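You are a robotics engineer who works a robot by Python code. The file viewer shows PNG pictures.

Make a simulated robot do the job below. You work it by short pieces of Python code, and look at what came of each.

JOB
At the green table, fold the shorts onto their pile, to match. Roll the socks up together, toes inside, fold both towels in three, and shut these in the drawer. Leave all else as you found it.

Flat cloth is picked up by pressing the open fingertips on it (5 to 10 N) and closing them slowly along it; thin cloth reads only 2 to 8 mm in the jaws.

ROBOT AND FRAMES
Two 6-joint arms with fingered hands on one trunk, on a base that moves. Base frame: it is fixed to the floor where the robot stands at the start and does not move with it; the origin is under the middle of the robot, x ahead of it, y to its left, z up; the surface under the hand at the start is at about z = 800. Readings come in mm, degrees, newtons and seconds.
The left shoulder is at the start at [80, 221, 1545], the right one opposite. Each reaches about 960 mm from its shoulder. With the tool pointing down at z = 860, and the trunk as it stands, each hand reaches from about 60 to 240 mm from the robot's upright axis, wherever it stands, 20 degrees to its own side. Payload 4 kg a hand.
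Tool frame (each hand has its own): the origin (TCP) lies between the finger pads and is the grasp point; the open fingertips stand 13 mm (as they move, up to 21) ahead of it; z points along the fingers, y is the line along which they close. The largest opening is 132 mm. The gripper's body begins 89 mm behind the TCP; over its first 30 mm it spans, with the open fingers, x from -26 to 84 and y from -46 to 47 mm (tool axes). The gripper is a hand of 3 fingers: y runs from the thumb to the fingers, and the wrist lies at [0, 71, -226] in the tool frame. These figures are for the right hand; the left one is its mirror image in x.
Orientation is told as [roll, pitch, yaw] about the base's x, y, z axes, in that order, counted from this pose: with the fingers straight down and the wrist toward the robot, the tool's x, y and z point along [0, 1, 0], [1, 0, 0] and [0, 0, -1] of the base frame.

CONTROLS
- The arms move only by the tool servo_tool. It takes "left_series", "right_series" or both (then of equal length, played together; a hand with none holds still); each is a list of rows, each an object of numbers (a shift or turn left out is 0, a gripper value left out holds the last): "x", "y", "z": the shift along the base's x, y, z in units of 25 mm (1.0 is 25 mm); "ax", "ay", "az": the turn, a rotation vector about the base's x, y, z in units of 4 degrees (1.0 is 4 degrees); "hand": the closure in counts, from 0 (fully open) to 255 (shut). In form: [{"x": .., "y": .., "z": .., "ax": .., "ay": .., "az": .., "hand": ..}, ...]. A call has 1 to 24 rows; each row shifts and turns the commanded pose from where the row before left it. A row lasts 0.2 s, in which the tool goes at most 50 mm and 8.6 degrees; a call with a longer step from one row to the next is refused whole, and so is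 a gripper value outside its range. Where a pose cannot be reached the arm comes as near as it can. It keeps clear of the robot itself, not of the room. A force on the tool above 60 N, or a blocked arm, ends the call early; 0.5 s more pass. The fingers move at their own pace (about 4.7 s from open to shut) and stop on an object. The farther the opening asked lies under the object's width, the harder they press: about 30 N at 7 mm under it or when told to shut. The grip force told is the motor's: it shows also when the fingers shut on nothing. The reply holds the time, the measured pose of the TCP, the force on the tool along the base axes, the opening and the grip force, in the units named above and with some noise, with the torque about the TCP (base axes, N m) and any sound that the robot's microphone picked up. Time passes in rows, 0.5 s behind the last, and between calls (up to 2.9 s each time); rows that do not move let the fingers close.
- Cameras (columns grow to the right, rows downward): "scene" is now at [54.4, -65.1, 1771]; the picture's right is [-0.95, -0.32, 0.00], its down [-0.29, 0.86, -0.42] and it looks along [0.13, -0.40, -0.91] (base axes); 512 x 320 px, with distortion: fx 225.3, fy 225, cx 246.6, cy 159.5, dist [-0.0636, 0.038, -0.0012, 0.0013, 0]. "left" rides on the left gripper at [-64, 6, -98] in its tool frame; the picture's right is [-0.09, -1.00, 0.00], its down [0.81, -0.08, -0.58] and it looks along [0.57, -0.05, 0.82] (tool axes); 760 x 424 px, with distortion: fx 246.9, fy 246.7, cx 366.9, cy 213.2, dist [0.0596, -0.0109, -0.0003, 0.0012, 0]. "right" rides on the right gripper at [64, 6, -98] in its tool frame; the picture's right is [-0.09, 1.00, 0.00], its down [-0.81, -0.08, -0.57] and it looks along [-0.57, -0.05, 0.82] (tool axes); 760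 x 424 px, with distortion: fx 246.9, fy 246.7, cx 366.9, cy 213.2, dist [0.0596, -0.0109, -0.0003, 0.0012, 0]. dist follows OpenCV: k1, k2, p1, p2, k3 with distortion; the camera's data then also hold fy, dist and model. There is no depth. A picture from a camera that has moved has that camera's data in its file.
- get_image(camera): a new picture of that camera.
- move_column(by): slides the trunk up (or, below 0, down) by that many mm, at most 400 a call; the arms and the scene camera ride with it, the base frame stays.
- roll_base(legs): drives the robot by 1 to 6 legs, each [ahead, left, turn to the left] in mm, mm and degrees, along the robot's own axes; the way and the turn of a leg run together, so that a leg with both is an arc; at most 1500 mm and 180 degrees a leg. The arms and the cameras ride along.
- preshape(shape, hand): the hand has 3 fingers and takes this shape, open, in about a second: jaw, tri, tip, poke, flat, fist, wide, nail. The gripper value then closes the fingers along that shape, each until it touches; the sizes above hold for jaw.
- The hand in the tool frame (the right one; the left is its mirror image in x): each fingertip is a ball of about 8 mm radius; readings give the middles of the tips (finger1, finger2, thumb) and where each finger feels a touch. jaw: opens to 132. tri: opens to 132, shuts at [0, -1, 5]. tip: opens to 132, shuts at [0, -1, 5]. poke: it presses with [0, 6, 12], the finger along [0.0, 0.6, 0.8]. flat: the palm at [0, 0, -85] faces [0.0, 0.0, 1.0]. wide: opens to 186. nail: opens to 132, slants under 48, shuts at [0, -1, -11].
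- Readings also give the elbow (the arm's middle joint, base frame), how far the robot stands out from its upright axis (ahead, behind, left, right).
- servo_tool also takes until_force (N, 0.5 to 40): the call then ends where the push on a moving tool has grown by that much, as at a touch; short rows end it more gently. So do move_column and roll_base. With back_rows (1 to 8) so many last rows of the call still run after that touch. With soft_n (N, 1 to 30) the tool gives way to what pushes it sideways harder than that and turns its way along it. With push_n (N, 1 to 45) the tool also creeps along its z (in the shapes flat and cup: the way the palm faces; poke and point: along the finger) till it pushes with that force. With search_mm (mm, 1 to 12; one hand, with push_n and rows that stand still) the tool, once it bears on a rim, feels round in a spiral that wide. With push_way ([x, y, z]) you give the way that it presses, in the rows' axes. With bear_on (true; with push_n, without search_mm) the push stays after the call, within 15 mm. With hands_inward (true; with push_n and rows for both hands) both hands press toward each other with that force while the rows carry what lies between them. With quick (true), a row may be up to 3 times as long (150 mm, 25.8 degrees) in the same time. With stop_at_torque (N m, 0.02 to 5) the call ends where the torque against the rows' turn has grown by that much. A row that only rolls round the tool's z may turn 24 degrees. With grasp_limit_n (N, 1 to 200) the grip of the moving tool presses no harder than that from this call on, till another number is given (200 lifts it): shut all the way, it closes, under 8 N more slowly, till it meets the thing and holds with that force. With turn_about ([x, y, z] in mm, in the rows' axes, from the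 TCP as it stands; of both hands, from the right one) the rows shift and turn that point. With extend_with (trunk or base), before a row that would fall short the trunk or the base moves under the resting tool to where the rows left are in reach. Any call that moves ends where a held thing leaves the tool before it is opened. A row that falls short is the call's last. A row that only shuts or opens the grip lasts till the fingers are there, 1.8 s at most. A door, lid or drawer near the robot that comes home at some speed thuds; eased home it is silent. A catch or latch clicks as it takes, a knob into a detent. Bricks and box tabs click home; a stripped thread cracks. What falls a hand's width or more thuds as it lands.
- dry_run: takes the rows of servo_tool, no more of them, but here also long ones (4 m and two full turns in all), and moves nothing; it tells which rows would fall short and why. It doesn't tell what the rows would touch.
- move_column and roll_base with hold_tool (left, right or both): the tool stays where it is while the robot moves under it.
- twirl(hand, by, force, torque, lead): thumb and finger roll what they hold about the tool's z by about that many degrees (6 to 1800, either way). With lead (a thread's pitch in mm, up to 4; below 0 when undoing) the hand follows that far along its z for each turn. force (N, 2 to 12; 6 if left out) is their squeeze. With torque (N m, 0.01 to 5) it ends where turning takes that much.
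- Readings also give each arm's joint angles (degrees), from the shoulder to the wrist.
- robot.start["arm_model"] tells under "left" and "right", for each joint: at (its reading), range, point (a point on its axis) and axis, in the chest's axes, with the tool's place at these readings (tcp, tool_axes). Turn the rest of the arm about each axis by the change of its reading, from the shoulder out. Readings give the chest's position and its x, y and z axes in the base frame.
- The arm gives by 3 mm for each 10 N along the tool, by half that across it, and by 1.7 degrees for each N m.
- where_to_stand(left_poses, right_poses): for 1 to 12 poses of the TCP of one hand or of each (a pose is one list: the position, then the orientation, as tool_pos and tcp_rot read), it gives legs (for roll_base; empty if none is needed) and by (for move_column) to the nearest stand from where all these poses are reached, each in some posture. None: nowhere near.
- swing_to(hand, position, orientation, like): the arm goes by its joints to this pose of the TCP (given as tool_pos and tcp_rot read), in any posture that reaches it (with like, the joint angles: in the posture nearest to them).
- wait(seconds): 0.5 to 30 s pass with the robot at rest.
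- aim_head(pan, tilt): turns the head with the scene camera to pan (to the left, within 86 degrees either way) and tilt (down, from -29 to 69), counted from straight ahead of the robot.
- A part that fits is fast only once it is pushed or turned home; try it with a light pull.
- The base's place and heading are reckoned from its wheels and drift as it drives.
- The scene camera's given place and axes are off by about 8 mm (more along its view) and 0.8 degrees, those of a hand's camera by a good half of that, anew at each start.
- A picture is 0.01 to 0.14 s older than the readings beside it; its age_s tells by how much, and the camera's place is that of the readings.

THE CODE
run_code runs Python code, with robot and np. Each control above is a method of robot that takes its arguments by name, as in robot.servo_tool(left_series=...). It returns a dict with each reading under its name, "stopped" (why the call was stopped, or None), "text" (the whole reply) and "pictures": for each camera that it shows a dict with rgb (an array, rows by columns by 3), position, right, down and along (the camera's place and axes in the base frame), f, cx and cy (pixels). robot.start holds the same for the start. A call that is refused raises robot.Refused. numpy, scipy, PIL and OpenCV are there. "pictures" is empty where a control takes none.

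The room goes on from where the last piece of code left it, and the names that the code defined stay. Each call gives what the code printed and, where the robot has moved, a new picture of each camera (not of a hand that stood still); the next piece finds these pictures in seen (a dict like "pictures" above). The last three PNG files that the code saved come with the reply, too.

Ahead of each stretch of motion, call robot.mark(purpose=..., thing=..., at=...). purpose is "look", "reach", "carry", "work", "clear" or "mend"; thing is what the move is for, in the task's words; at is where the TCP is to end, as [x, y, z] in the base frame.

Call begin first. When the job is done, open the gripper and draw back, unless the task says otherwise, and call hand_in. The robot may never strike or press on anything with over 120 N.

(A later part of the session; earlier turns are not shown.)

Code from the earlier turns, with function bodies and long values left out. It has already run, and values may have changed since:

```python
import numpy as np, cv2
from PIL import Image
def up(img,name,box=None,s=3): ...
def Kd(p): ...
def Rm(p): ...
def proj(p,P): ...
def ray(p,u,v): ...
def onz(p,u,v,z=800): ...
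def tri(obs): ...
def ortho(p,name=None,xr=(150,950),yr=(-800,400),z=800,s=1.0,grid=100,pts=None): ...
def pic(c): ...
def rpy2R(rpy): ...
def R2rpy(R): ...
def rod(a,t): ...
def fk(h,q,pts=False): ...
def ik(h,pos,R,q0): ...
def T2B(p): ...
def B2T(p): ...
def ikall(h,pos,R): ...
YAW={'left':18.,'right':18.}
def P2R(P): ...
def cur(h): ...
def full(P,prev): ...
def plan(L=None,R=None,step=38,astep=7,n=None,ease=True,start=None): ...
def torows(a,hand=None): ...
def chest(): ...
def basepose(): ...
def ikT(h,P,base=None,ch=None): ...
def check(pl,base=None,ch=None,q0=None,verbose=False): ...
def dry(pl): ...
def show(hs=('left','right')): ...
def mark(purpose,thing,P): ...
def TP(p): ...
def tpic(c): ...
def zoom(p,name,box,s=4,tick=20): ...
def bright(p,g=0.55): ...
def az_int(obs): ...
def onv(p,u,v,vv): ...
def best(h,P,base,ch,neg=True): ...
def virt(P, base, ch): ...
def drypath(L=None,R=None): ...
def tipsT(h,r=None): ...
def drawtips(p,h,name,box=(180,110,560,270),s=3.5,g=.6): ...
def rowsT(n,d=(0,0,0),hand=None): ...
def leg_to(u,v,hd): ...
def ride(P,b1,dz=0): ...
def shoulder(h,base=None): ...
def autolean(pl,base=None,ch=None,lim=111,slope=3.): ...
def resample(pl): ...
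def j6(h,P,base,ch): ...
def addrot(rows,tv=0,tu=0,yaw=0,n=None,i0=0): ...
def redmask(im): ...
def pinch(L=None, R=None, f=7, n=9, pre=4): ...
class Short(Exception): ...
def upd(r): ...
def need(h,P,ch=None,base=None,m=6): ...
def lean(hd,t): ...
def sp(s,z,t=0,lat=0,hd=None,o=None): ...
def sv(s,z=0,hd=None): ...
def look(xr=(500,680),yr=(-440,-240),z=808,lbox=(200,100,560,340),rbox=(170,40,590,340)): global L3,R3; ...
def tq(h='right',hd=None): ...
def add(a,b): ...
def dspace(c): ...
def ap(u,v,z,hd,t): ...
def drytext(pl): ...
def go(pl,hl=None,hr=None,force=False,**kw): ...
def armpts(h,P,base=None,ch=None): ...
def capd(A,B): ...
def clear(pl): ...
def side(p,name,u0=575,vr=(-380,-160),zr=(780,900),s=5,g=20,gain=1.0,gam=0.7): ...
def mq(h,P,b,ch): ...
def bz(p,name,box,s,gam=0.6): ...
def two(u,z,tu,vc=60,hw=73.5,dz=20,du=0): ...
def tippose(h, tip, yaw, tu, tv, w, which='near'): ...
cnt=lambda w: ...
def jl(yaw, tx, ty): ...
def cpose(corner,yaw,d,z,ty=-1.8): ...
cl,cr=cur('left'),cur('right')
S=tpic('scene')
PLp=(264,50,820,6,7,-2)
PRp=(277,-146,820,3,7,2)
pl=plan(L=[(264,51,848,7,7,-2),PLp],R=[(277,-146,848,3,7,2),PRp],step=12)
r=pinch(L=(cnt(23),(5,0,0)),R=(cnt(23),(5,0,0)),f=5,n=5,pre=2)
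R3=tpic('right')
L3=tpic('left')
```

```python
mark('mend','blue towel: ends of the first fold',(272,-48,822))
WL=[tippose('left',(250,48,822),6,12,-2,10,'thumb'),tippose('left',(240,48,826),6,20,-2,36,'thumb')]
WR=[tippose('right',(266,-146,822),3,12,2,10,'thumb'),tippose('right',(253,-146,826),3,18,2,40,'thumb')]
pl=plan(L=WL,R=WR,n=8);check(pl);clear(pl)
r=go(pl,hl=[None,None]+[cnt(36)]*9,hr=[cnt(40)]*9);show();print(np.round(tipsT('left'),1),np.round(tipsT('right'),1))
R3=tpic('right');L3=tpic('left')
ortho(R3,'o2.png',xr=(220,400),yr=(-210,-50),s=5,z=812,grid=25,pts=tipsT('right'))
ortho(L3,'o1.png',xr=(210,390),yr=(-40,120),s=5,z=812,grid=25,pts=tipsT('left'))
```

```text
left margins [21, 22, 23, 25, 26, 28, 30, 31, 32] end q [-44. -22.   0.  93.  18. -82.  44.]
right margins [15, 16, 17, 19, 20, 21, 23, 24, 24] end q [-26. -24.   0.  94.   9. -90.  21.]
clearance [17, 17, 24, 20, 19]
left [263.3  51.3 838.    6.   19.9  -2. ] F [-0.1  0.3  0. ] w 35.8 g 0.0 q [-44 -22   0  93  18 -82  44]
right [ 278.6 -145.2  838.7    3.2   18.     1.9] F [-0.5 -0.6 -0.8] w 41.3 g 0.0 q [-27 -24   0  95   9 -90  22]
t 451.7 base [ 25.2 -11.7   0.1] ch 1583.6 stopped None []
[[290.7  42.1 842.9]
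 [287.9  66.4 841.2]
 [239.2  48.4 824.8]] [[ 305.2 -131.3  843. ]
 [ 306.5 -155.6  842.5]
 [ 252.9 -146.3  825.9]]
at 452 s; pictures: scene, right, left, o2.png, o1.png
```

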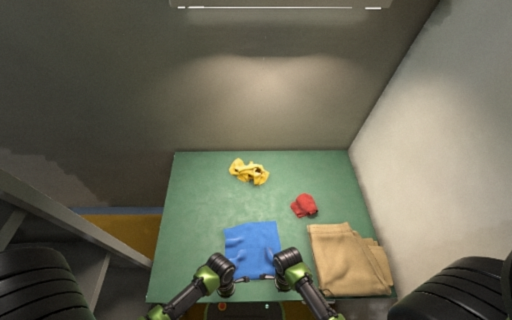

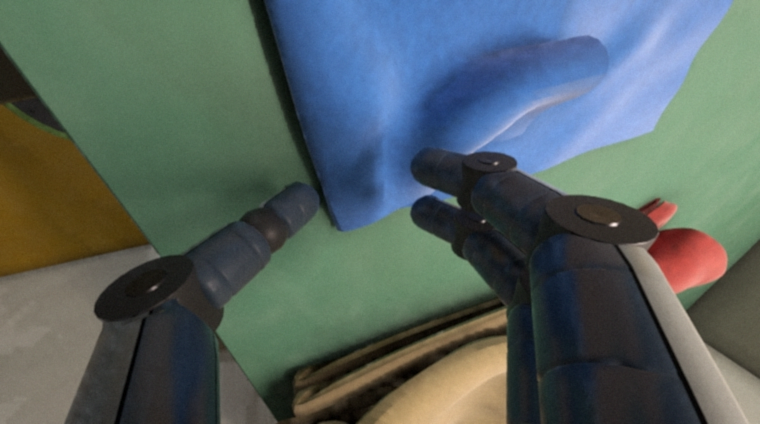

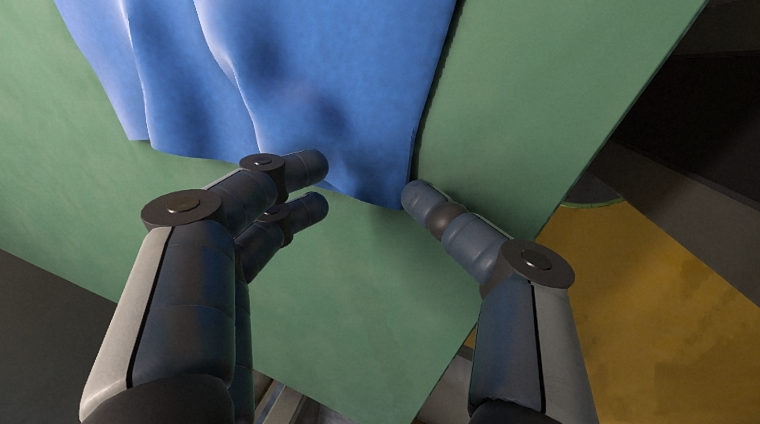

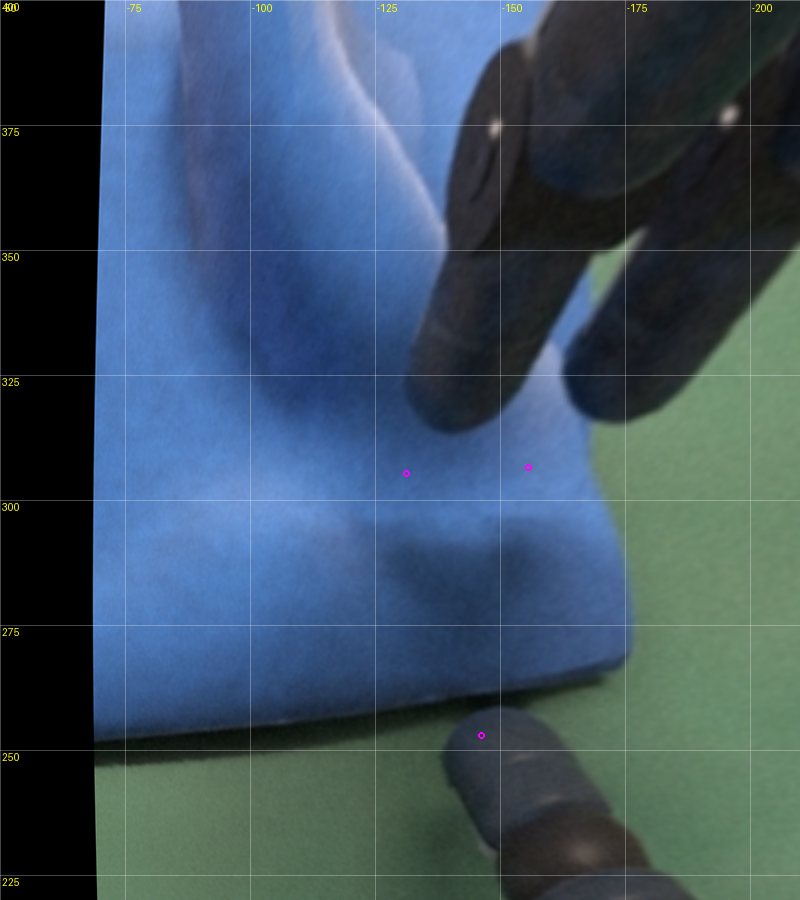

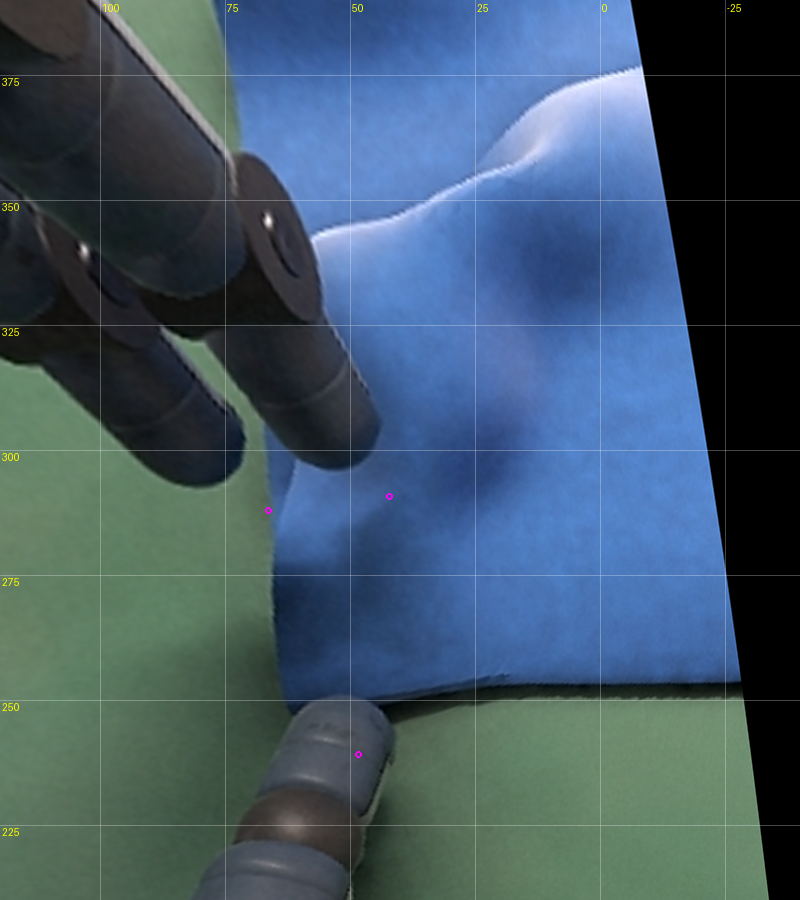

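```python
def foldgrip(spec,f=4,n=9,t0=15,t1=27,w1=7):
    # spec: h -> (thumb u,v,yaw,tv,w0); thumb stays put while the fingers close on to the fold
    S={}
    for h,(u,v,yaw,tv,w0) in spec.items():
        ws=np.linspace(w0,w1,n+1);ts=np.linspace(t0,t1,n+1)
        a=np.array([tippose(h,(u,v,809),yaw,t,tv,w,'thumb') for w,t in zip(ws,ts)])
        S[h+'_series']=rowsT(3,hand=cnt(w0))+torows(a,[cnt(w) for w in ws[1:]])+rowsT(3,hand=255)
    return upd(robot.servo_tool(**S,push_n=f))
spec={'left':(237,44,3,-2,38),'right':(247,-149,3,2,42)}
pl=plan(**{h[0].upper():[tippose(h,(s[0],s[1],811),s[2],15,s[3],s[4],'thumb')] for h,s in spec.items()},n=4);check(pl);clear(pl)
r=go(pl,hl=cnt(38),hr=cnt(42));show();print(np.round(tipsT('left'),1),np.round(tipsT('right'),1))
r=foldgrip(spec);show();print(np.round(tipsT('left'),1),np.round(tipsT('right'),1));print(np.round(r['left_fingertips'],1),np.round(r['right_fingertips'],1))
R3=tpic('right');L3=tpic('left')
```

```text
left margins [32, 32, 30, 29, 28] end q [-42. -18.   0.  87.  19. -86.  39.]
right margins [24, 24, 24, 24, 23] end q [-24. -22.   0.  90.  10. -91.  19.]
clearance [19, 19, 16]
  >> left_touch: [-, -, [5.0, -29.7, 13.6]]
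left [262.5  45.5 822.2   3.   15.3  -1.9] F [0.2 0.5 1.4] w 37.4 g 0.1 q [-42 -18   0  88  19 -86  40]
right [ 274.2 -147.8  822.4    2.9   14.9    2.1] F [ 0.2 -0.7 -0.2] w 42.9 g 0.1 q [-25 -22   0  90  10 -91  20]
t 453.1 base [ 25.2 -11.7   0.1] ch 1583.7 stopped None [('left_touch', [None, None, [5.0, -29.7, 13.6]])]
[[290.8  34.2 824.8]
 [288.1  59.3 823.7]
 [236.9  43.2 810.6]] [[ 302.8 -135.2  826. ]
 [ 303.4 -158.5  825. ]
 [ 245.9 -148.6  810.6]]
  >> left_mean force: [1.38, -0.21, 5.24]
  >> right_mean force: [-0.66, 0.0, 5.36]
left [247.8  44.  816.    3.   27.2  -2.1] F [ 1.7 -0.2  5.8] w 10.6 g 29.9 q [-56 -23   0  89  14 -70  52]
right [ 257.6 -147.7  816.6    2.9   27.2    2.3] F [-0.8 -0.4  5.7] w 7.0 g 30.1 q [-36 -29   0  92   8 -73  30]
t 456.5 base [ 25.2 -11.7   0.1] ch 1583.7 stopped None []
[[256.8  31.6 818.2]
 [257.9  56.5 817.7]
 [243.3  43.7 813.3]] [[ 267.  -135.4  817.4]
 [ 262.8 -158.9  817.3]
 [ 256.2 -147.9  819.6]]
[[-12.8   8.3   2.6]
 [ 12.   10.5   2.7]
 [  0.   -5.2   0.4]] [[ 11.8   9.3   4.1]
 [-11.5   4.5   1.3]
 [ -0.1   0.2  -3.3]]
at 457 s; pictures: scene, right, left
```

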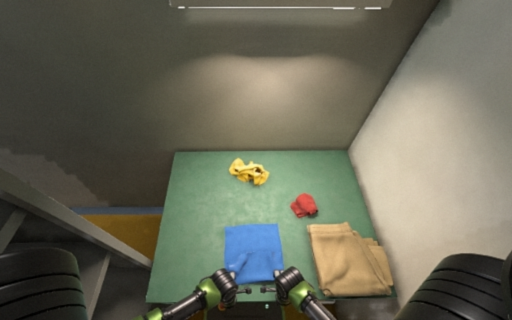

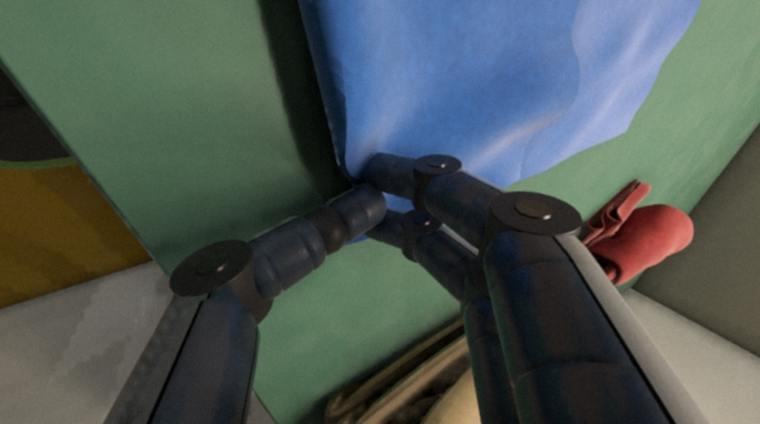

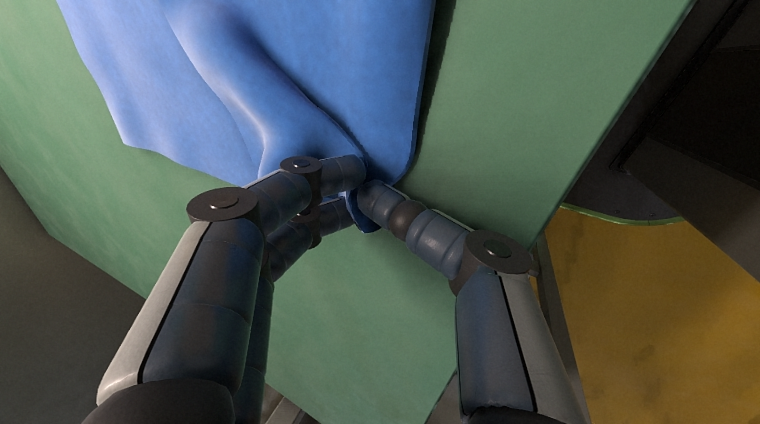

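```python
for b in [(25,-12,0),(-80,-40,0)]:
  print(b)
  for y in (135,150,165,180):
    print(' yaw',y,[(u,z,tu,mq('left',(u,45,z,y,tu,0),b,1584),mq('right',(u,-148,z,-y,tu,0),b,1584)) for u,z,tu in [(262,822,12),(400,1065,30),(283,920,10),(370,830,-25)]])
for b in [(-100,-45,0),(-160,-45,0),(-220,-45,0)]:
  print(b,[(u,z,tu,mq('left',(u,52,z,4,tu,0),b,1584),mq('right',(u,-148,z,-2,tu,0),b,1584)) for u,z,tu in [(130,800,60),(165,800,55),(360,1065,55),(215,920,30),(320,830,5)]])
bz(L3,'a.png',(240,90,540,290),3.5,0.7);bz(R3,'b.png',(240,90,540,290),3.5,0.7)
```

```text
(25, -12, 0)
 yaw 135 [(262, 822, 12, ' 37/ 89', ' 29/ 91'), (400, 1065, 30, ' -2/126', ' 17/129'), (283, 920, 10, ' 10/110', ' 24/113'), (370, 830, -25, ' 23/ 72', ' 36/ 75')]
 yaw 150 [(262, 822, 12, ' 37/ 87', ' 30/ 91'), (400, 1065, 30, ' 21/125', '  5/129'), (283, 920, 10, ' 32/109', '  3/113'), (370, 830, -25, '  2/ 74', ' 16/ 77')]
 yaw 165 [(262, 822, 12, ' 32/ 86', ' 31/ 90'), (400, 1065, 30, ' 23/124', ' 19/128'), (283, 920, 10, ' 34/108', ' 25/112'), (370, 830, -25, '  3/ 75', ' -4/ 79')]
 yaw 180 [(262, 822, 12, ' 30/ 85', ' 33/ 89'), (400, 1065, 30, ' 24/122', ' 19/127'), (283, 920, 10, ' 36/107', ' 26/111'), (370, 830, -25, ' 24/ 74', ' 10/ 78')]
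(-80, -40, 0)
 yaw 135 [(262, 822, 12, ' 35/ 85', ' 43/ 85'), (400, 1065, 30, ' 28/118', ' 27/119'), (283, 920, 10, ' 26/105', ' 35/106'), (370, 830, -25, ' 33/ 51', ' 36/ 52')]
 yaw 150 [(262, 822, 12, ' 18/ 84', ' -6/ 85'), (400, 1065, 30, '  1/118', ' 11/119'), (283, 920, 10, ' -7/105', '  2/106'), (370, 830, -25, ' 13/ 55', ' 16/ 56')]
 yaw 165 [(262, 822, 12, ' 45/ 83', ' 43/ 84'), (400, 1065, 30, ' 16/117', '  8/118'), (283, 920, 10, ' 26/104', ' 18/105'), (370, 830, -25, ' -7/ 56', ' -4/ 58')]
 yaw 180 [(262, 822, 12, ' 46/ 82', ' 44/ 84'), (400, 1065, 30, ' 30/116', ' 29/117'), (283, 920, 10, ' 42/103', ' 40/105'), (370, 830, -25, ' 13/ 56', ' 10/ 57')]
(-100, -45, 0) [(130, 800, 60, ' 20/ 73', ' 20/ 73'), (165, 800, 55, ' 35/ 77', ' 35/ 77'), (360, 1065, 55, ' 26/120', ' 26/121'), (215, 920, 30, ' 24/108', ' 23/108'), (320, 830, 5, ' 13/ 59', ' 13/ 59')]
(-160, -45, 0) [(130, 800, 60, ' 39/ 72', ' 39/ 73'), (165, 800, 55, ' 45/ 75', ' 44/ 75'), (360, 1065, 55, ' 26/113', ' 25/113'), (215, 920, 30, ' 21/102', ' 20/102'), (320, 830, 5, ' 19/ 40', ' 18/ 40')]
(-220, -45, 0) [(130, 800, 60, ' 47/ 70', ' 47/ 70'), (165, 800, 55, ' 50/ 71', ' 50/ 71'), (360, 1065, 55, ' 26/104', ' 26/105'), (215, 920, 30, ' 19/ 95', ' 19/ 95'), (320, 830, 5, '  --  ', '  --  ')]
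at 457 s; pictures: a.png, b.png
```

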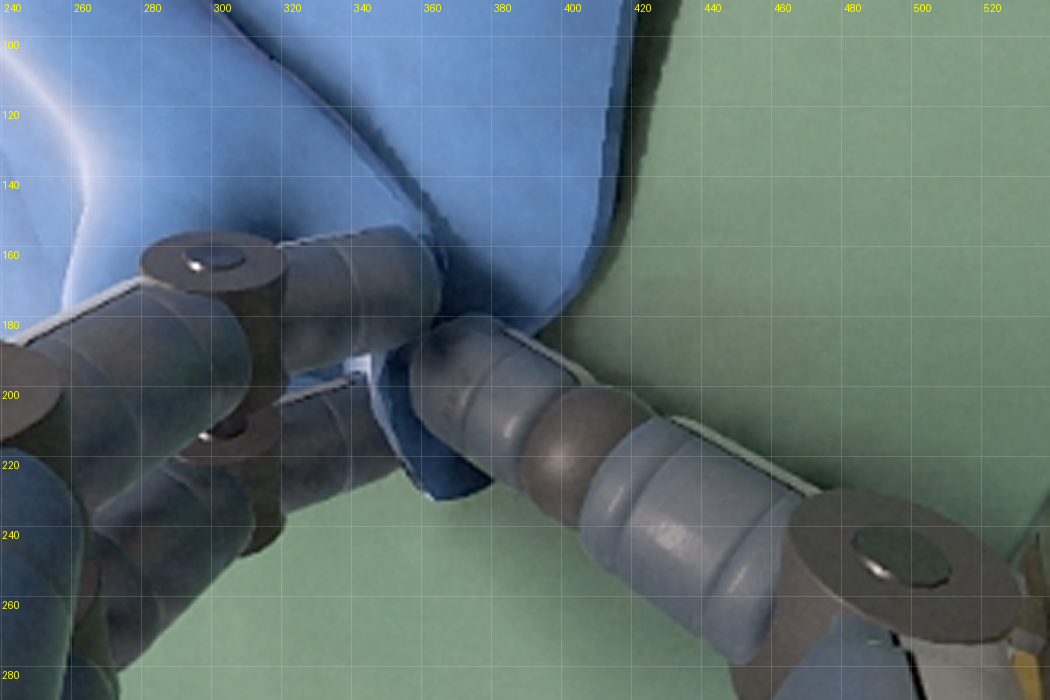

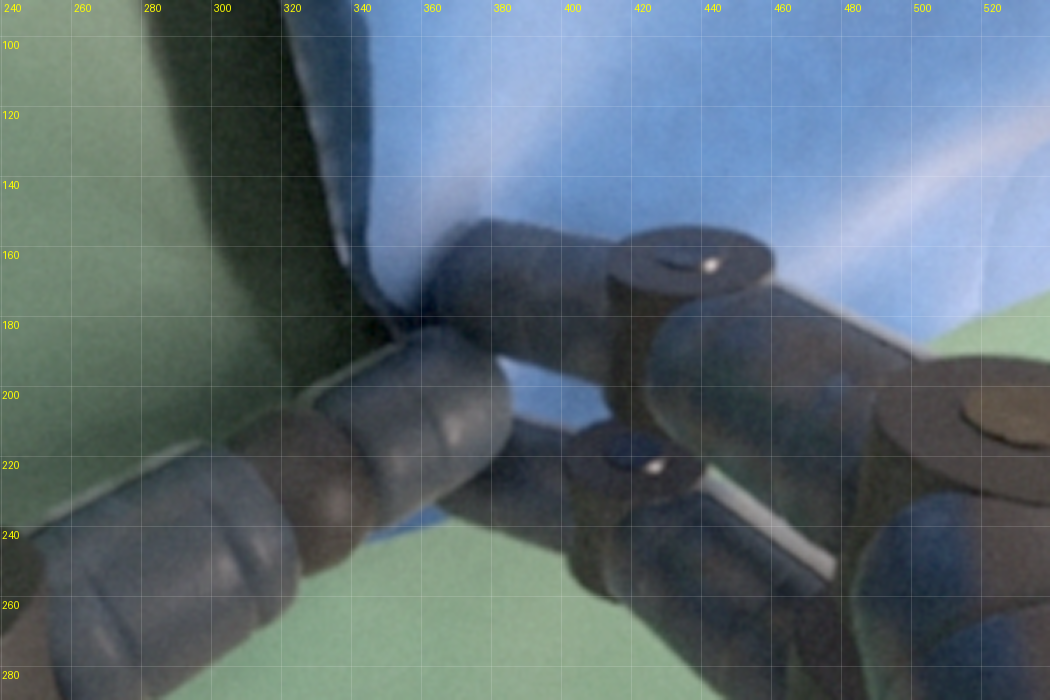

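```python
mark('mend','blue towel: slide the fold over the table edge',(225,-50,830))
tl,tr=tipsT('left')[2],tipsT('right')[2]
WL=[tippose('left',(tl[0]-2,tl[1],822),3,27,-2,30,'thumb'),tippose('left',(262,42,850),3,27,-2,40,'thumb'),tippose('left',(305,40,838),3,27,-2,40,'thumb'),tippose('left',(308,40,819),3,27,-2,40,'thumb')]
WR=[tippose('right',(tr[0]-6,tr[1],826),3,27,2,30,'thumb'),tippose('right',(272,-148,850),3,27,2,40,'thumb'),tippose('right',(313,-150,838),3,27,2,40,'thumb'),tippose('right',(316,-150,819),3,27,2,40,'thumb')]
r=upd(robot.servo_tool(left_series=rowsT(3,(4,0,5),hand=cnt(40)),right_series=rowsT(3,(4,0,5),hand=cnt(40))))
pl=plan(L=WL[1:],R=WR[1:],step=18);check(pl);clear(pl)
r=go(pl,hl=cnt(40),hr=cnt(40))
r=upd(robot.servo_tool(left_series=rowsT(4),right_series=rowsT(4),push_n=3));show();print(np.round(tipsT('left'),1),np.round(tipsT('right'),1))
R3=tpic('right');L3=tpic('left')
ortho(R3,'o2.png',xr=(150,400),yr=(-230,-30),s=3.6,z=806,grid=25,pts=tipsT('right'))
ortho(L3,'o1.png',xr=(150,400),yr=(-60,140),s=3.6,z=806,grid=25,pts=tipsT('left'))
```

```text
>> right_touch: [-, -, [-0.1, -30.4, 13.3]]
left margins [42, 40, 37, 34, 33, 32, 32, 34, 35] end q [-39. -16.   0.  88.  11. -79.  38.]
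right margins [36, 36, 34, 31, 30, 29, 29, 31, 32] end q [-22. -21.   0.  91.   5. -82.  18.]
clearance [6, 16, 19, 17, 13]
  >> left_mean force: [0.43, 1.0, 9.26]
  >> right_mean force: [-1.91, -0.77, 3.41]
left [329.6  43.  836.    2.9  27.1  -1.9] F [1.5 0.9 8.7] w 39.4 g 0.1 q [-40 -17   0  88  11 -79  39]
right [ 337.5 -150.3  831.9    2.8   26.8    1.9] F [-0.5 -1.4  2.7] w 40.3 g 0.2 q [-22 -21   0  91   5 -82  18]
t 461.5 base [ 25.3 -11.8   0.1] ch 1583.7 stopped None []
[[357.1  32.5 845. ]
 [356.1  57.  843.4]
 [305.6  41.2 819.7]] [[ 363.5 -138.   840.6]
 [ 365.5 -160.9  840.4]
 [ 313.9 -151.9  815.5]]
at 461 s; pictures: scene, right, left, o2.png, o1.png
```

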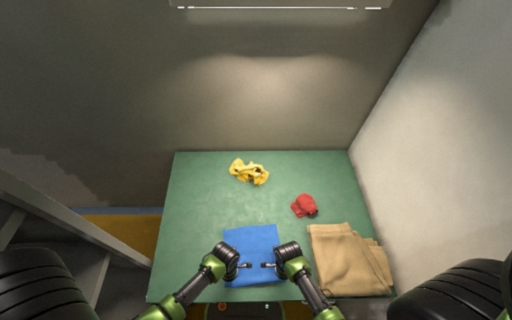

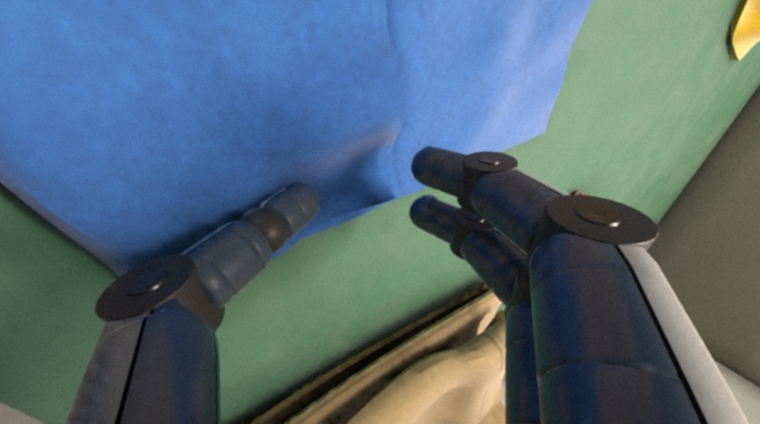

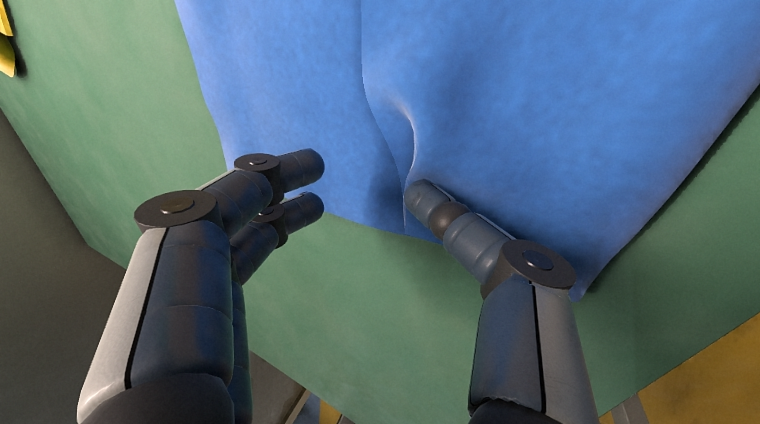

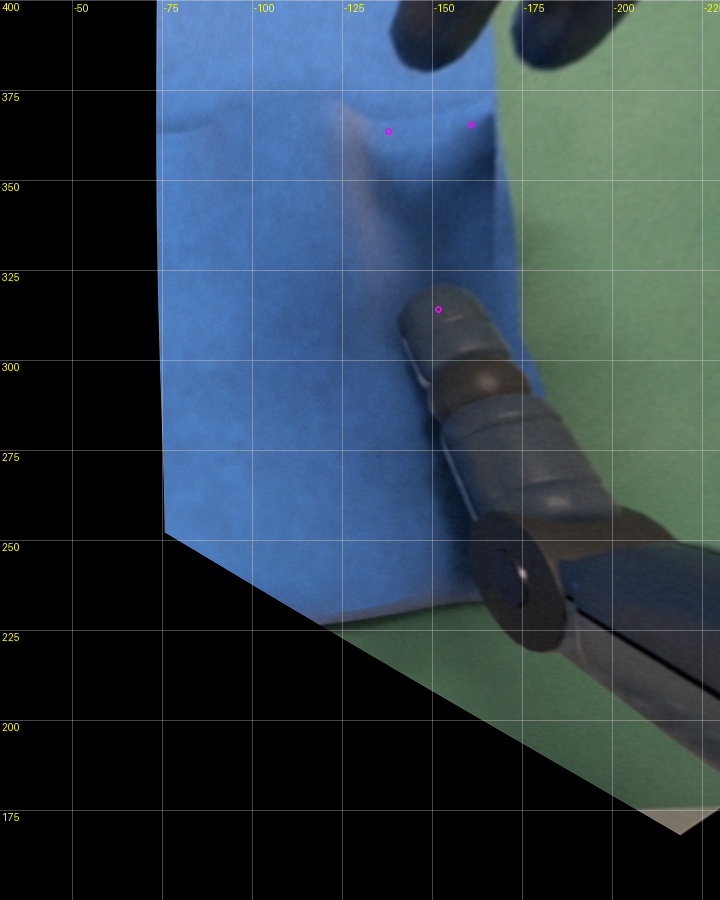

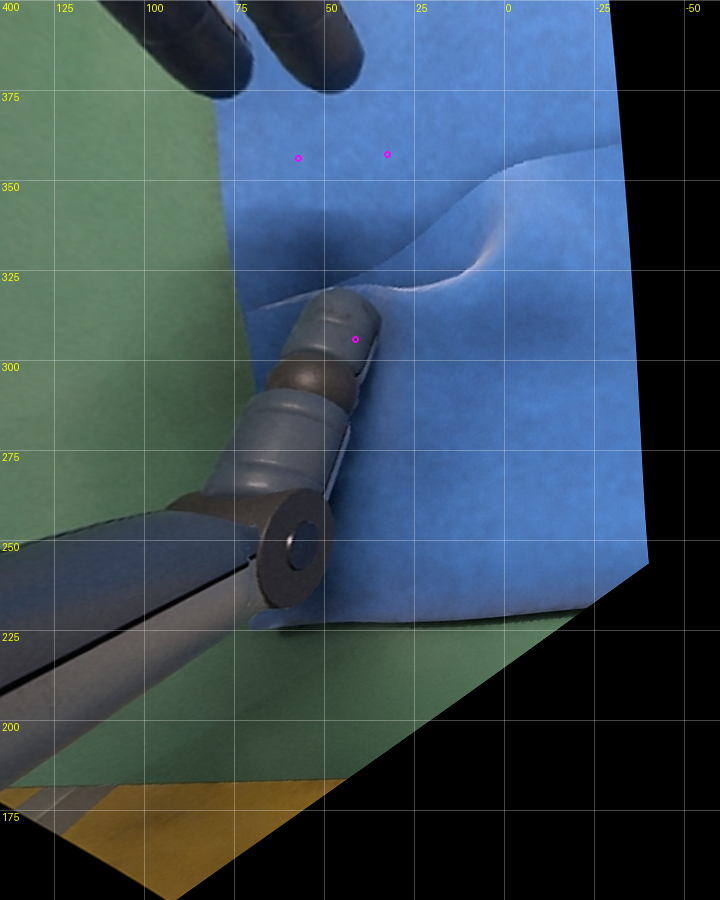

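```python
S=tpic('scene');Lp=tpic('left');Rp=tpic('right')
ortho(S,'s.png',xr=(100,950),yr=(-650,420),s=1.0)
Image.fromarray(Lp['rgb']).save('l.png');Image.fromarray(Rp['rgb']).save('r.png')
print(cur('left'),cur('right'),YAW)
```

```text
[329.64055034  42.99857636 836.           2.85947802  27.14361065
  -1.88512625] [ 337.54407434 -150.33042898  831.9           2.84349483   26.8397961
    1.88904667] {'left': np.float64(3.0), 'right': np.float64(3.0)}
at 461 s; pictures: s.png, l.png, r.png
```

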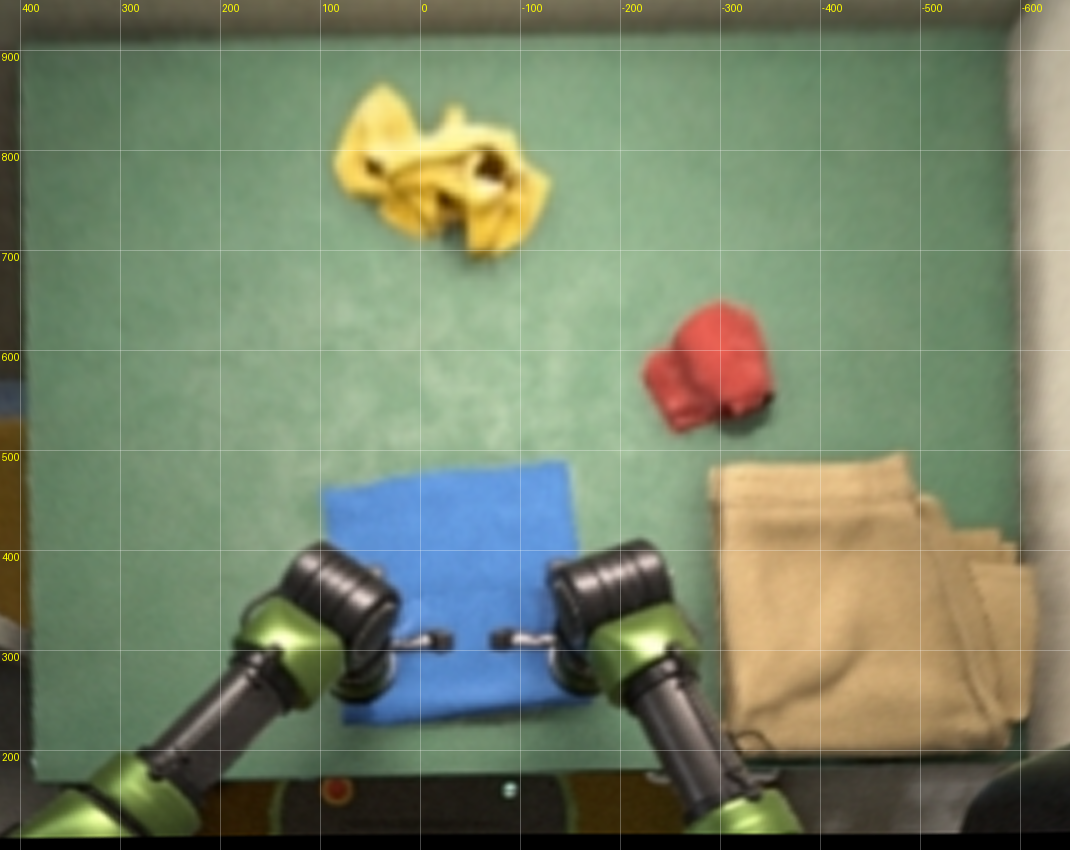

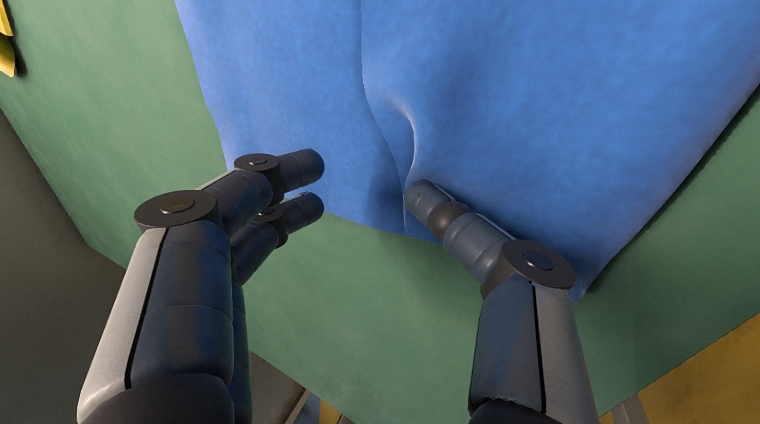

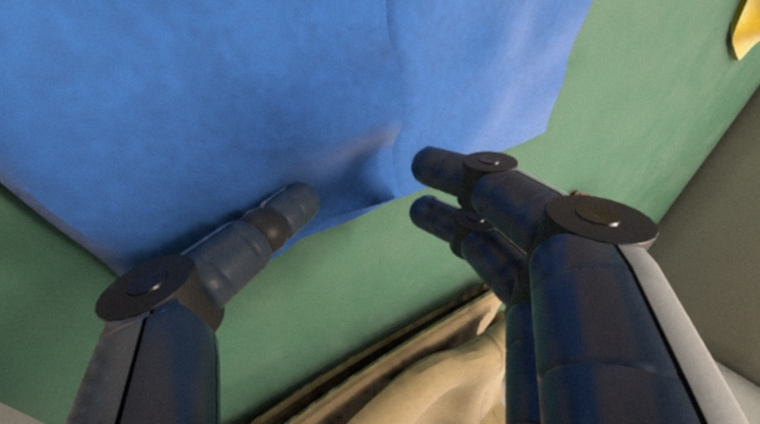

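```python
ortho(Lp,'l.png',xr=(140,520),yr=(-120,160),z=803,s=2.5,grid=20)
ortho(Rp,'r.png',xr=(140,520),yr=(-260,20),z=803,s=2.5,grid=20)
print(Lp['position'],Rp['position'])
```

```text
[291.63453388 -17.30169489 929.2       ] [295.11174894 -88.5833824  921.9       ]
at 461 s; pictures: l.png, r.png
```

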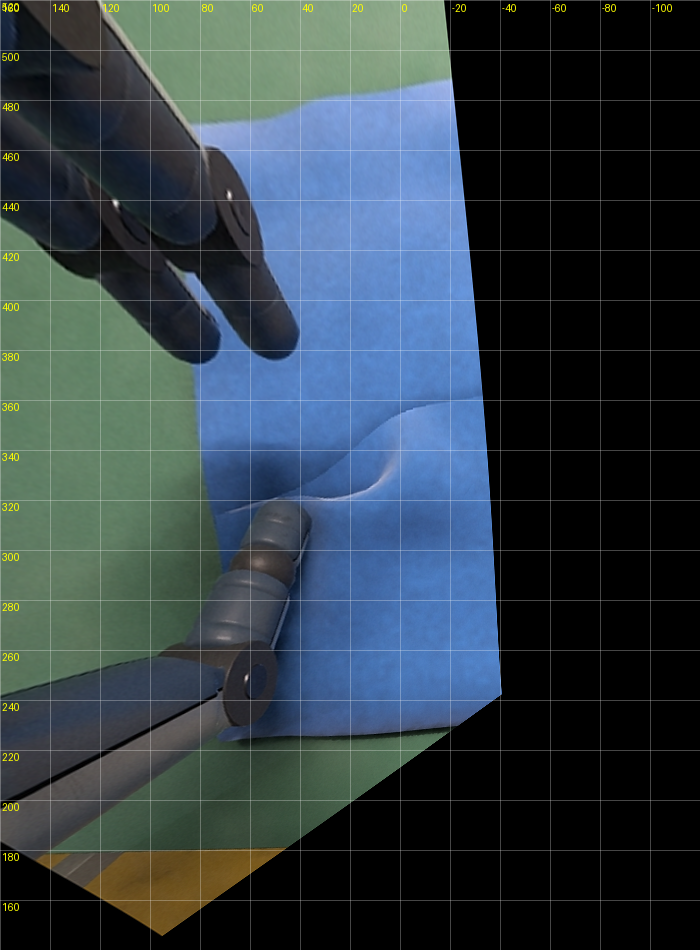

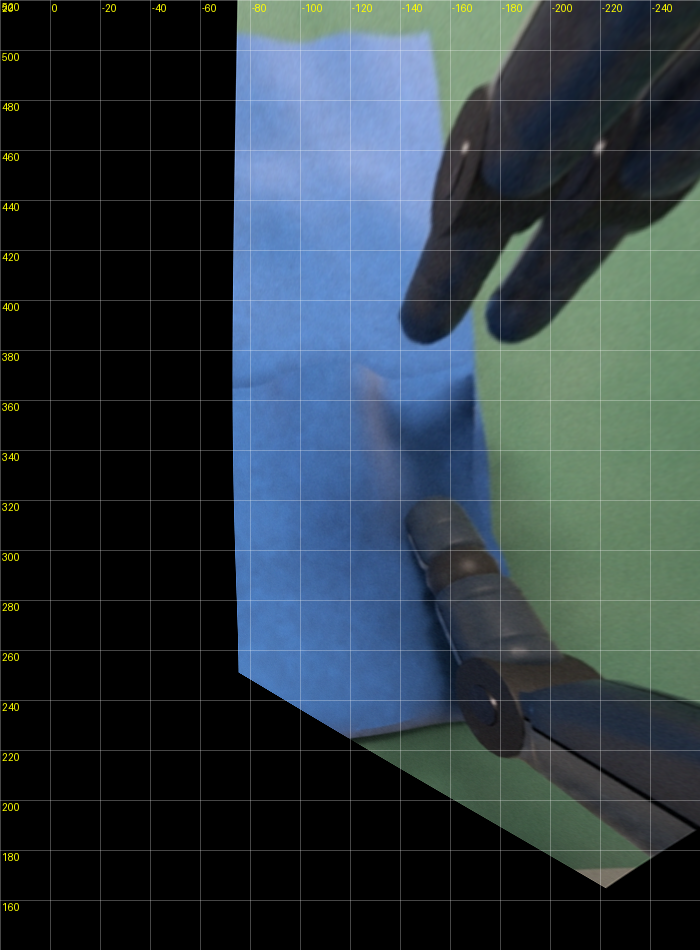

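```python
leg=[-82,16,-3]
mark('work','blue towel',cur('left')+[-80,0,0,0,0,0])
upd(robot.roll_base(legs=[leg]))
for h in YAW: YAW[h]+=leg[2]
show()
S=tpic('scene');Lp=tpic('left');Rp=tpic('right')
ortho(S,'s.png',xr=(80,560),yr=(-300,200),s=2.0,grid=50)
```

```text
left [245.4  45.7 837.2   0.   27.3  -3.3] F [1.3 0.4 6.5] w 40.0 g 0.1 q [-40 -17   0  88  11 -79  39]
right [ 2.441e+02 -1.478e+02  8.333e+02 -1.000e-01  2.730e+01  4.000e-01] F [-0.3 -1.4  1.6] w 40.3 g 0.1 q [-22 -21   0  90   5 -82  18]
t 464.4 base [-57.4   5.2  -2.7] ch 1583.6 stopped None []
at 465 s; pictures: scene, right, left, s.png
```

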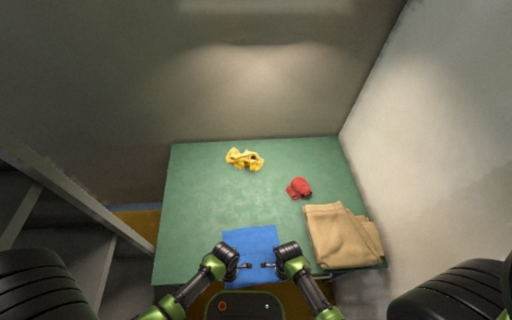

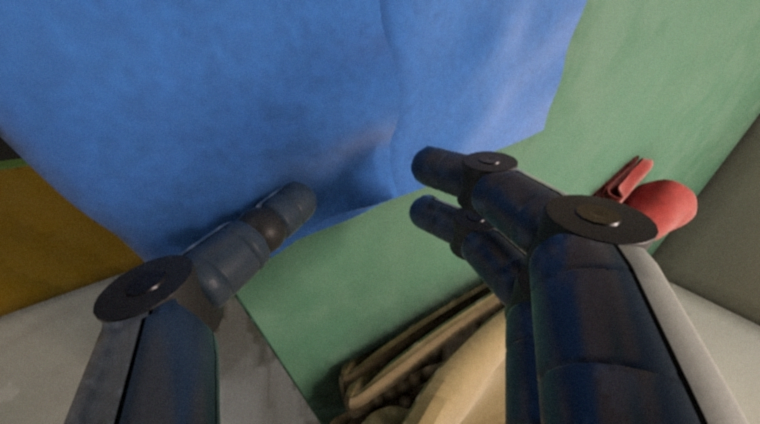

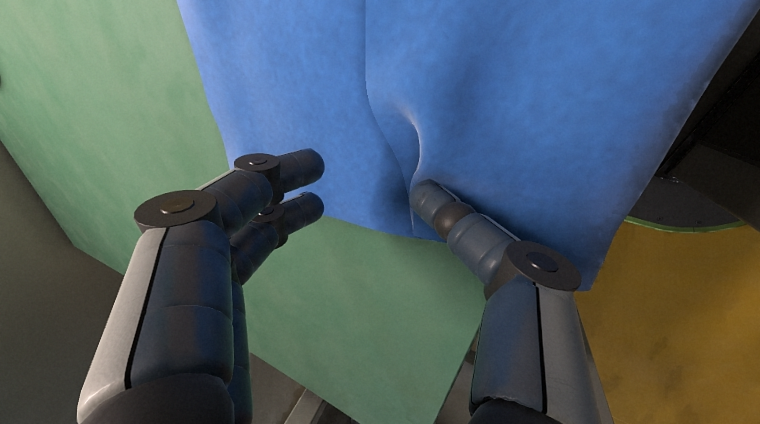

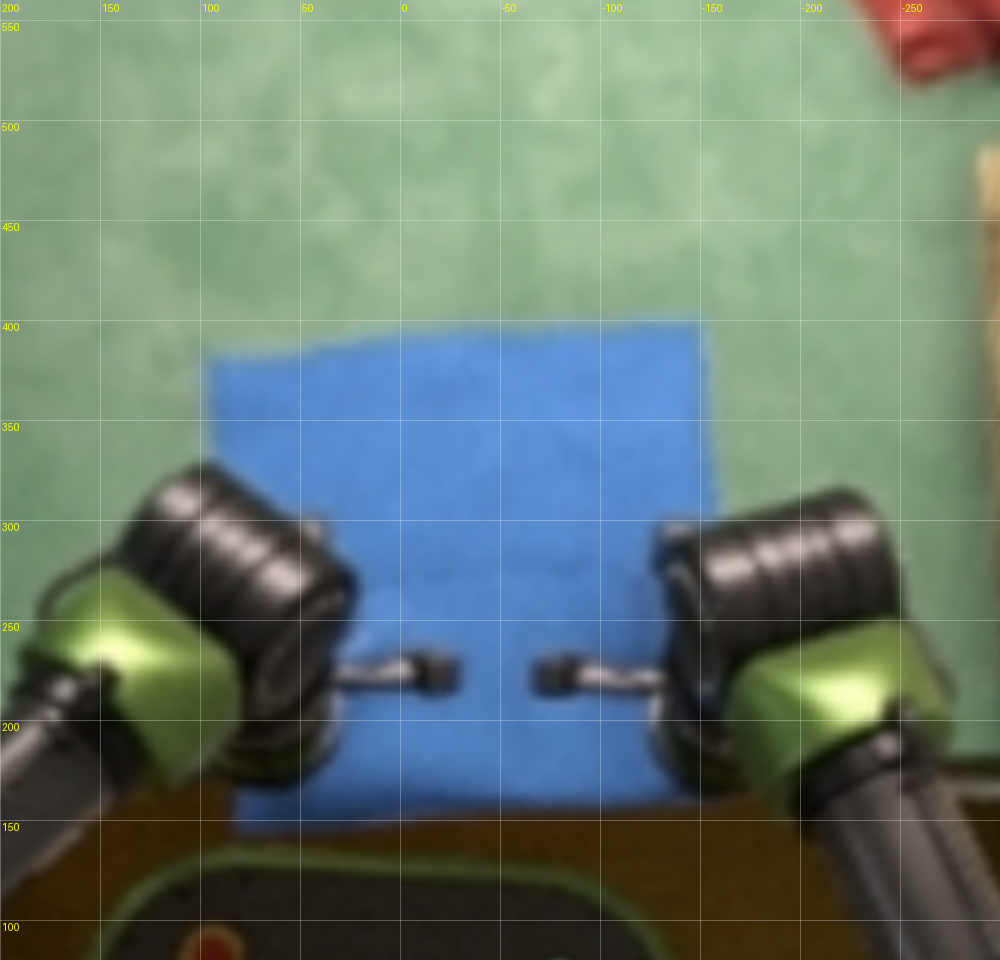

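```python
ortho(Lp,'l.png',xr=(100,420),yr=(-60,160),z=803,s=3,grid=20)
ortho(Rp,'r.png',xr=(100,420),yr=(-260,-40),z=803,s=3,grid=20)
print(Lp['position'],Rp['position'],S['position'])
print(tipsT('left').round(),tipsT('right').round())
```

```text
[209.25810399 -13.43338807 930.2       ] [211.05613723 -85.04726296 922.3       ] [ 4.97655855e+01 -1.16038719e+00  1.82340000e+03]
[[272.  34. 846.]
 [272.  58. 845.]
 [221.  45. 820.]] [[ 271. -137.  842.]
 [ 271. -160.  842.]
 [ 219. -147.  816.]]
at 465 s; pictures: l.png, r.png
```

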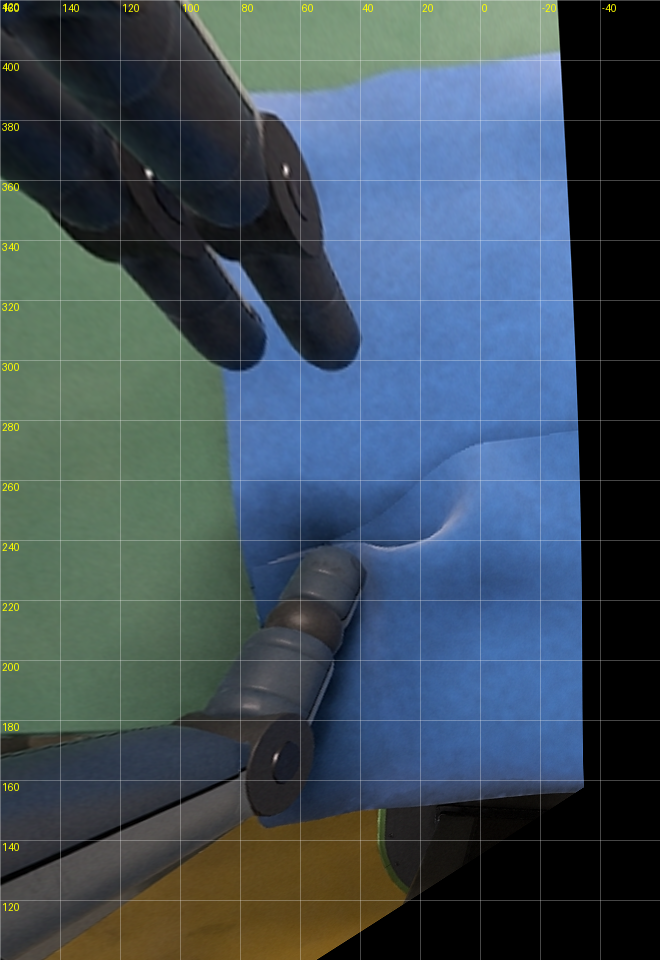

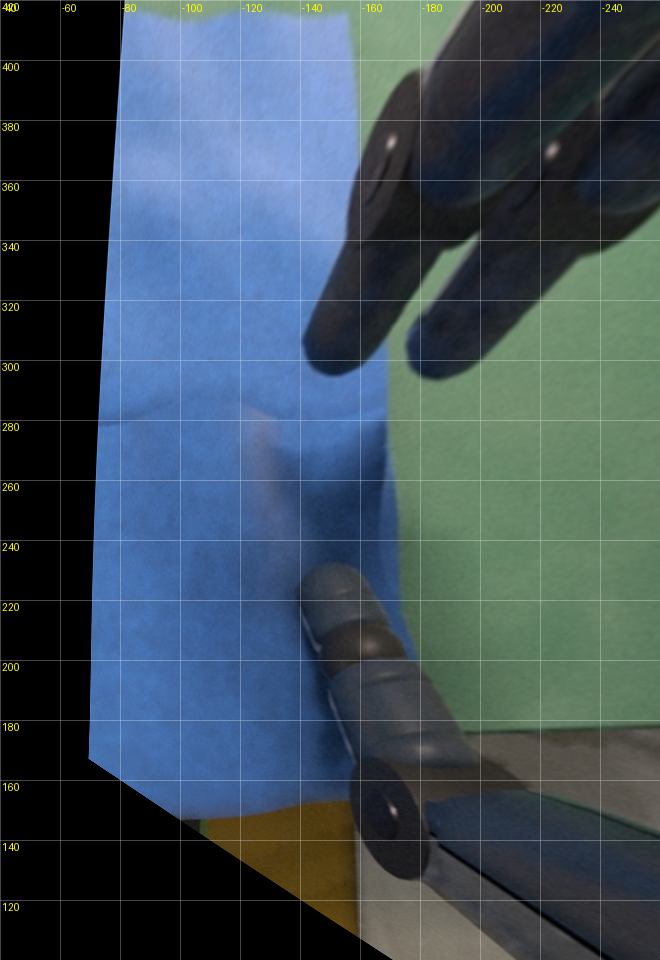

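```python
for b in [(-160,5,-2.7),(-160,-45,0),(-200,5,-2.7),(-200,-45,0),(-130,-45,0)]:
  for ch in (1584,1520):
    out=[]
    for (u,z,tu) in [(140,800,55),(185,795,60),(168,810,60),(168,810,70),(345,1065,55),(222,915,30),(322,828,5),(322,828,-10),(360,850,0)]:
        out.append(mq('left',(u,55,z,0,tu,0),b,ch)+'|'+mq('right',(u,-157,z,0,tu,0),b,ch))
    print(b,ch,' '.join(out))
```

```text
(-160, 5, -2.7) 1584  40/ 73| 38/ 78  48/ 66| 44/ 71  44/ 71| 40/ 76  35/ 62| 42/ 68  24/113| 26/116  21/ 98| 20/101  21/ 36| 18/ 38   --  |  --     --  |  --  
(-160, 5, -2.7) 1520  40/ 90| 32/ 94  45/ 84| 37/ 89  42/ 89| 33/ 93  35/ 82| 34/ 87  13/122| 15/125  10/110|  9/113   5/ 60|  2/ 61   4/ 29|  2/ 30   2/ 47|  0/ 48
(-160, -45, 0) 1584  43/ 76| 42/ 76  47/ 69| 46/ 69  44/ 74| 43/ 75  42/ 65| 45/ 66  25/115| 25/116  20/100| 20/101  19/ 38| 18/ 39   --  |  --     --  |  --  
(-160, -45, 0) 1520  37/ 92| 35/ 93  40/ 87| 39/ 87  38/ 91| 36/ 92  39/ 85| 37/ 85  14/124| 14/125  10/112| 10/112   3/ 61|  3/ 62   2/ 31|  1/ 32   1/ 48|  0/ 49
(-200, 5, -2.7) 1584  50/ 71| 43/ 76  55/ 63| 48/ 68  51/ 69| 44/ 74  47/ 60| 45/ 66  24/108| 25/110  20/ 94| 19/ 96   --  |  --     --  |  --     --  |  --  
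(-200, 5, -2.7) 1520  44/ 88| 36/ 93  48/ 82| 41/ 86  45/ 87| 38/ 91  46/ 80| 38/ 85  13/117| 15/119   9/105|  8/108   9/ 48|  7/ 49   --  |  --    13/ 22| 11/ 23
(-200, -45, 0) 1584  46/ 74| 45/ 74  51/ 66| 50/ 67  47/ 72| 46/ 73  49/ 64| 48/ 64  25/110| 25/110  19/ 96| 19/ 96   --  |  --     --  |  --     --  |  --  
(-200, -45, 0) 1520  40/ 91| 39/ 91  44/ 85| 43/ 85  41/ 89| 40/ 90  41/ 83| 40/ 84  14/118| 14/119   9/107|  9/108   7/ 49|  7/ 50   --  |  --    11/ 25| 10/ 27
(-130, -45, 0) 1584  37/ 76| 39/ 77  45/ 70| 44/ 71  41/ 75| 41/ 76  30/ 66| 31/ 67  25/119| 26/119  21/103| 21/104  15/ 49| 15/ 50   --  |  --    14/ 33| 13/ 35
(-130, -45, 0) 1520  35/ 93| 33/ 94  38/ 88| 37/ 89  36/ 92| 34/ 93  30/ 85| 31/ 86  14/128| 14/128  11/115| 11/116   2/ 68|  1/ 69  -3/ 46| -3/ 47  -2/ 58| -2/ 59
at 465 s; pictures: none, as the robot has not moved
```

```python
B1=(-135,-45,0)
PL=np.array([128,55,872,0,55,0.]);PR=np.array([128,-157,872,0,55,0.])
vL,vR=virt(PL,B1,1583.6),virt(PR,B1,1583.6)
print(vL.round(),vR.round())
cL,cR=cur('left'),cur('right')
pl=plan(L=[cL+[0,0,16,0,0,0],vL],R=[cR+[0,0,16,0,0,0],vR],step=25)
check(pl);clear(pl)
n=len(pl['left'])-1
hs=[cnt(40)]*2+list(np.linspace(cnt(40),cnt(80),n-2).round())
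mark('reach','blue towel',PL)
go(pl,hl=hs,hr=hs)
leg=leg_to(*B1);print(leg)
upd(robot.roll_base(legs=[leg]))
for h in YAW: YAW[h]+=leg[2]
show()
S=tpic('scene');Lp=tpic('left');Rp=tpic('right')
ortho(S,'s.png',xr=(80,560),yr=(-300,200),s=2.0,grid=50)
```

```text
[210.  93. 872.  -3.  55.  -3.] [ 200. -119.  872.   -3.   55.   -3.]
left margins [35, 33, 32, 34, 39, 38, 35, 34] end q [-70. -31.   0.  95. -16. -60.  77.]
right margins [33, 31, 30, 32, 38, 34, 33, 33] end q [-68. -33.   0.  96. -16. -58.  76.]
clearance [19, 13, 21, 26]
  >> the left forearm leant on something, up to 32 N
  >> stops so far: 1
  >> stopped in row 7 (left hand): the arm was blocked; the commanded pose is now the measured one
STOPPED stopped in row 7 (left hand): the arm was blocked; the commanded pose is now the measured one
[-76.4, -52.0, 2.7]
  >> the left forearm leant on something, up to 25 N
  >> stops so far: 1
left [ 1.489e+02  3.020e+01  8.683e+02  1.300e+00  4.130e+01 -5.000e-01] F [-1.4  0.6  1.2] w 78.7 g 0.0 q [-51 -27   0  98   0 -69  52]
right [ 1.517e+02 -1.727e+02  8.673e+02  1.200e+00  4.140e+01  2.000e-01] F [-0.6 -2.  -1.6] w 80.3 g 0.1 q [-41 -30   0  99  -2 -68  41]
t 468.3 base [-134.4  -46.3    0.2] ch 1583.6 stopped None []
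at 468 s; pictures: scene, right, left, s.png
```

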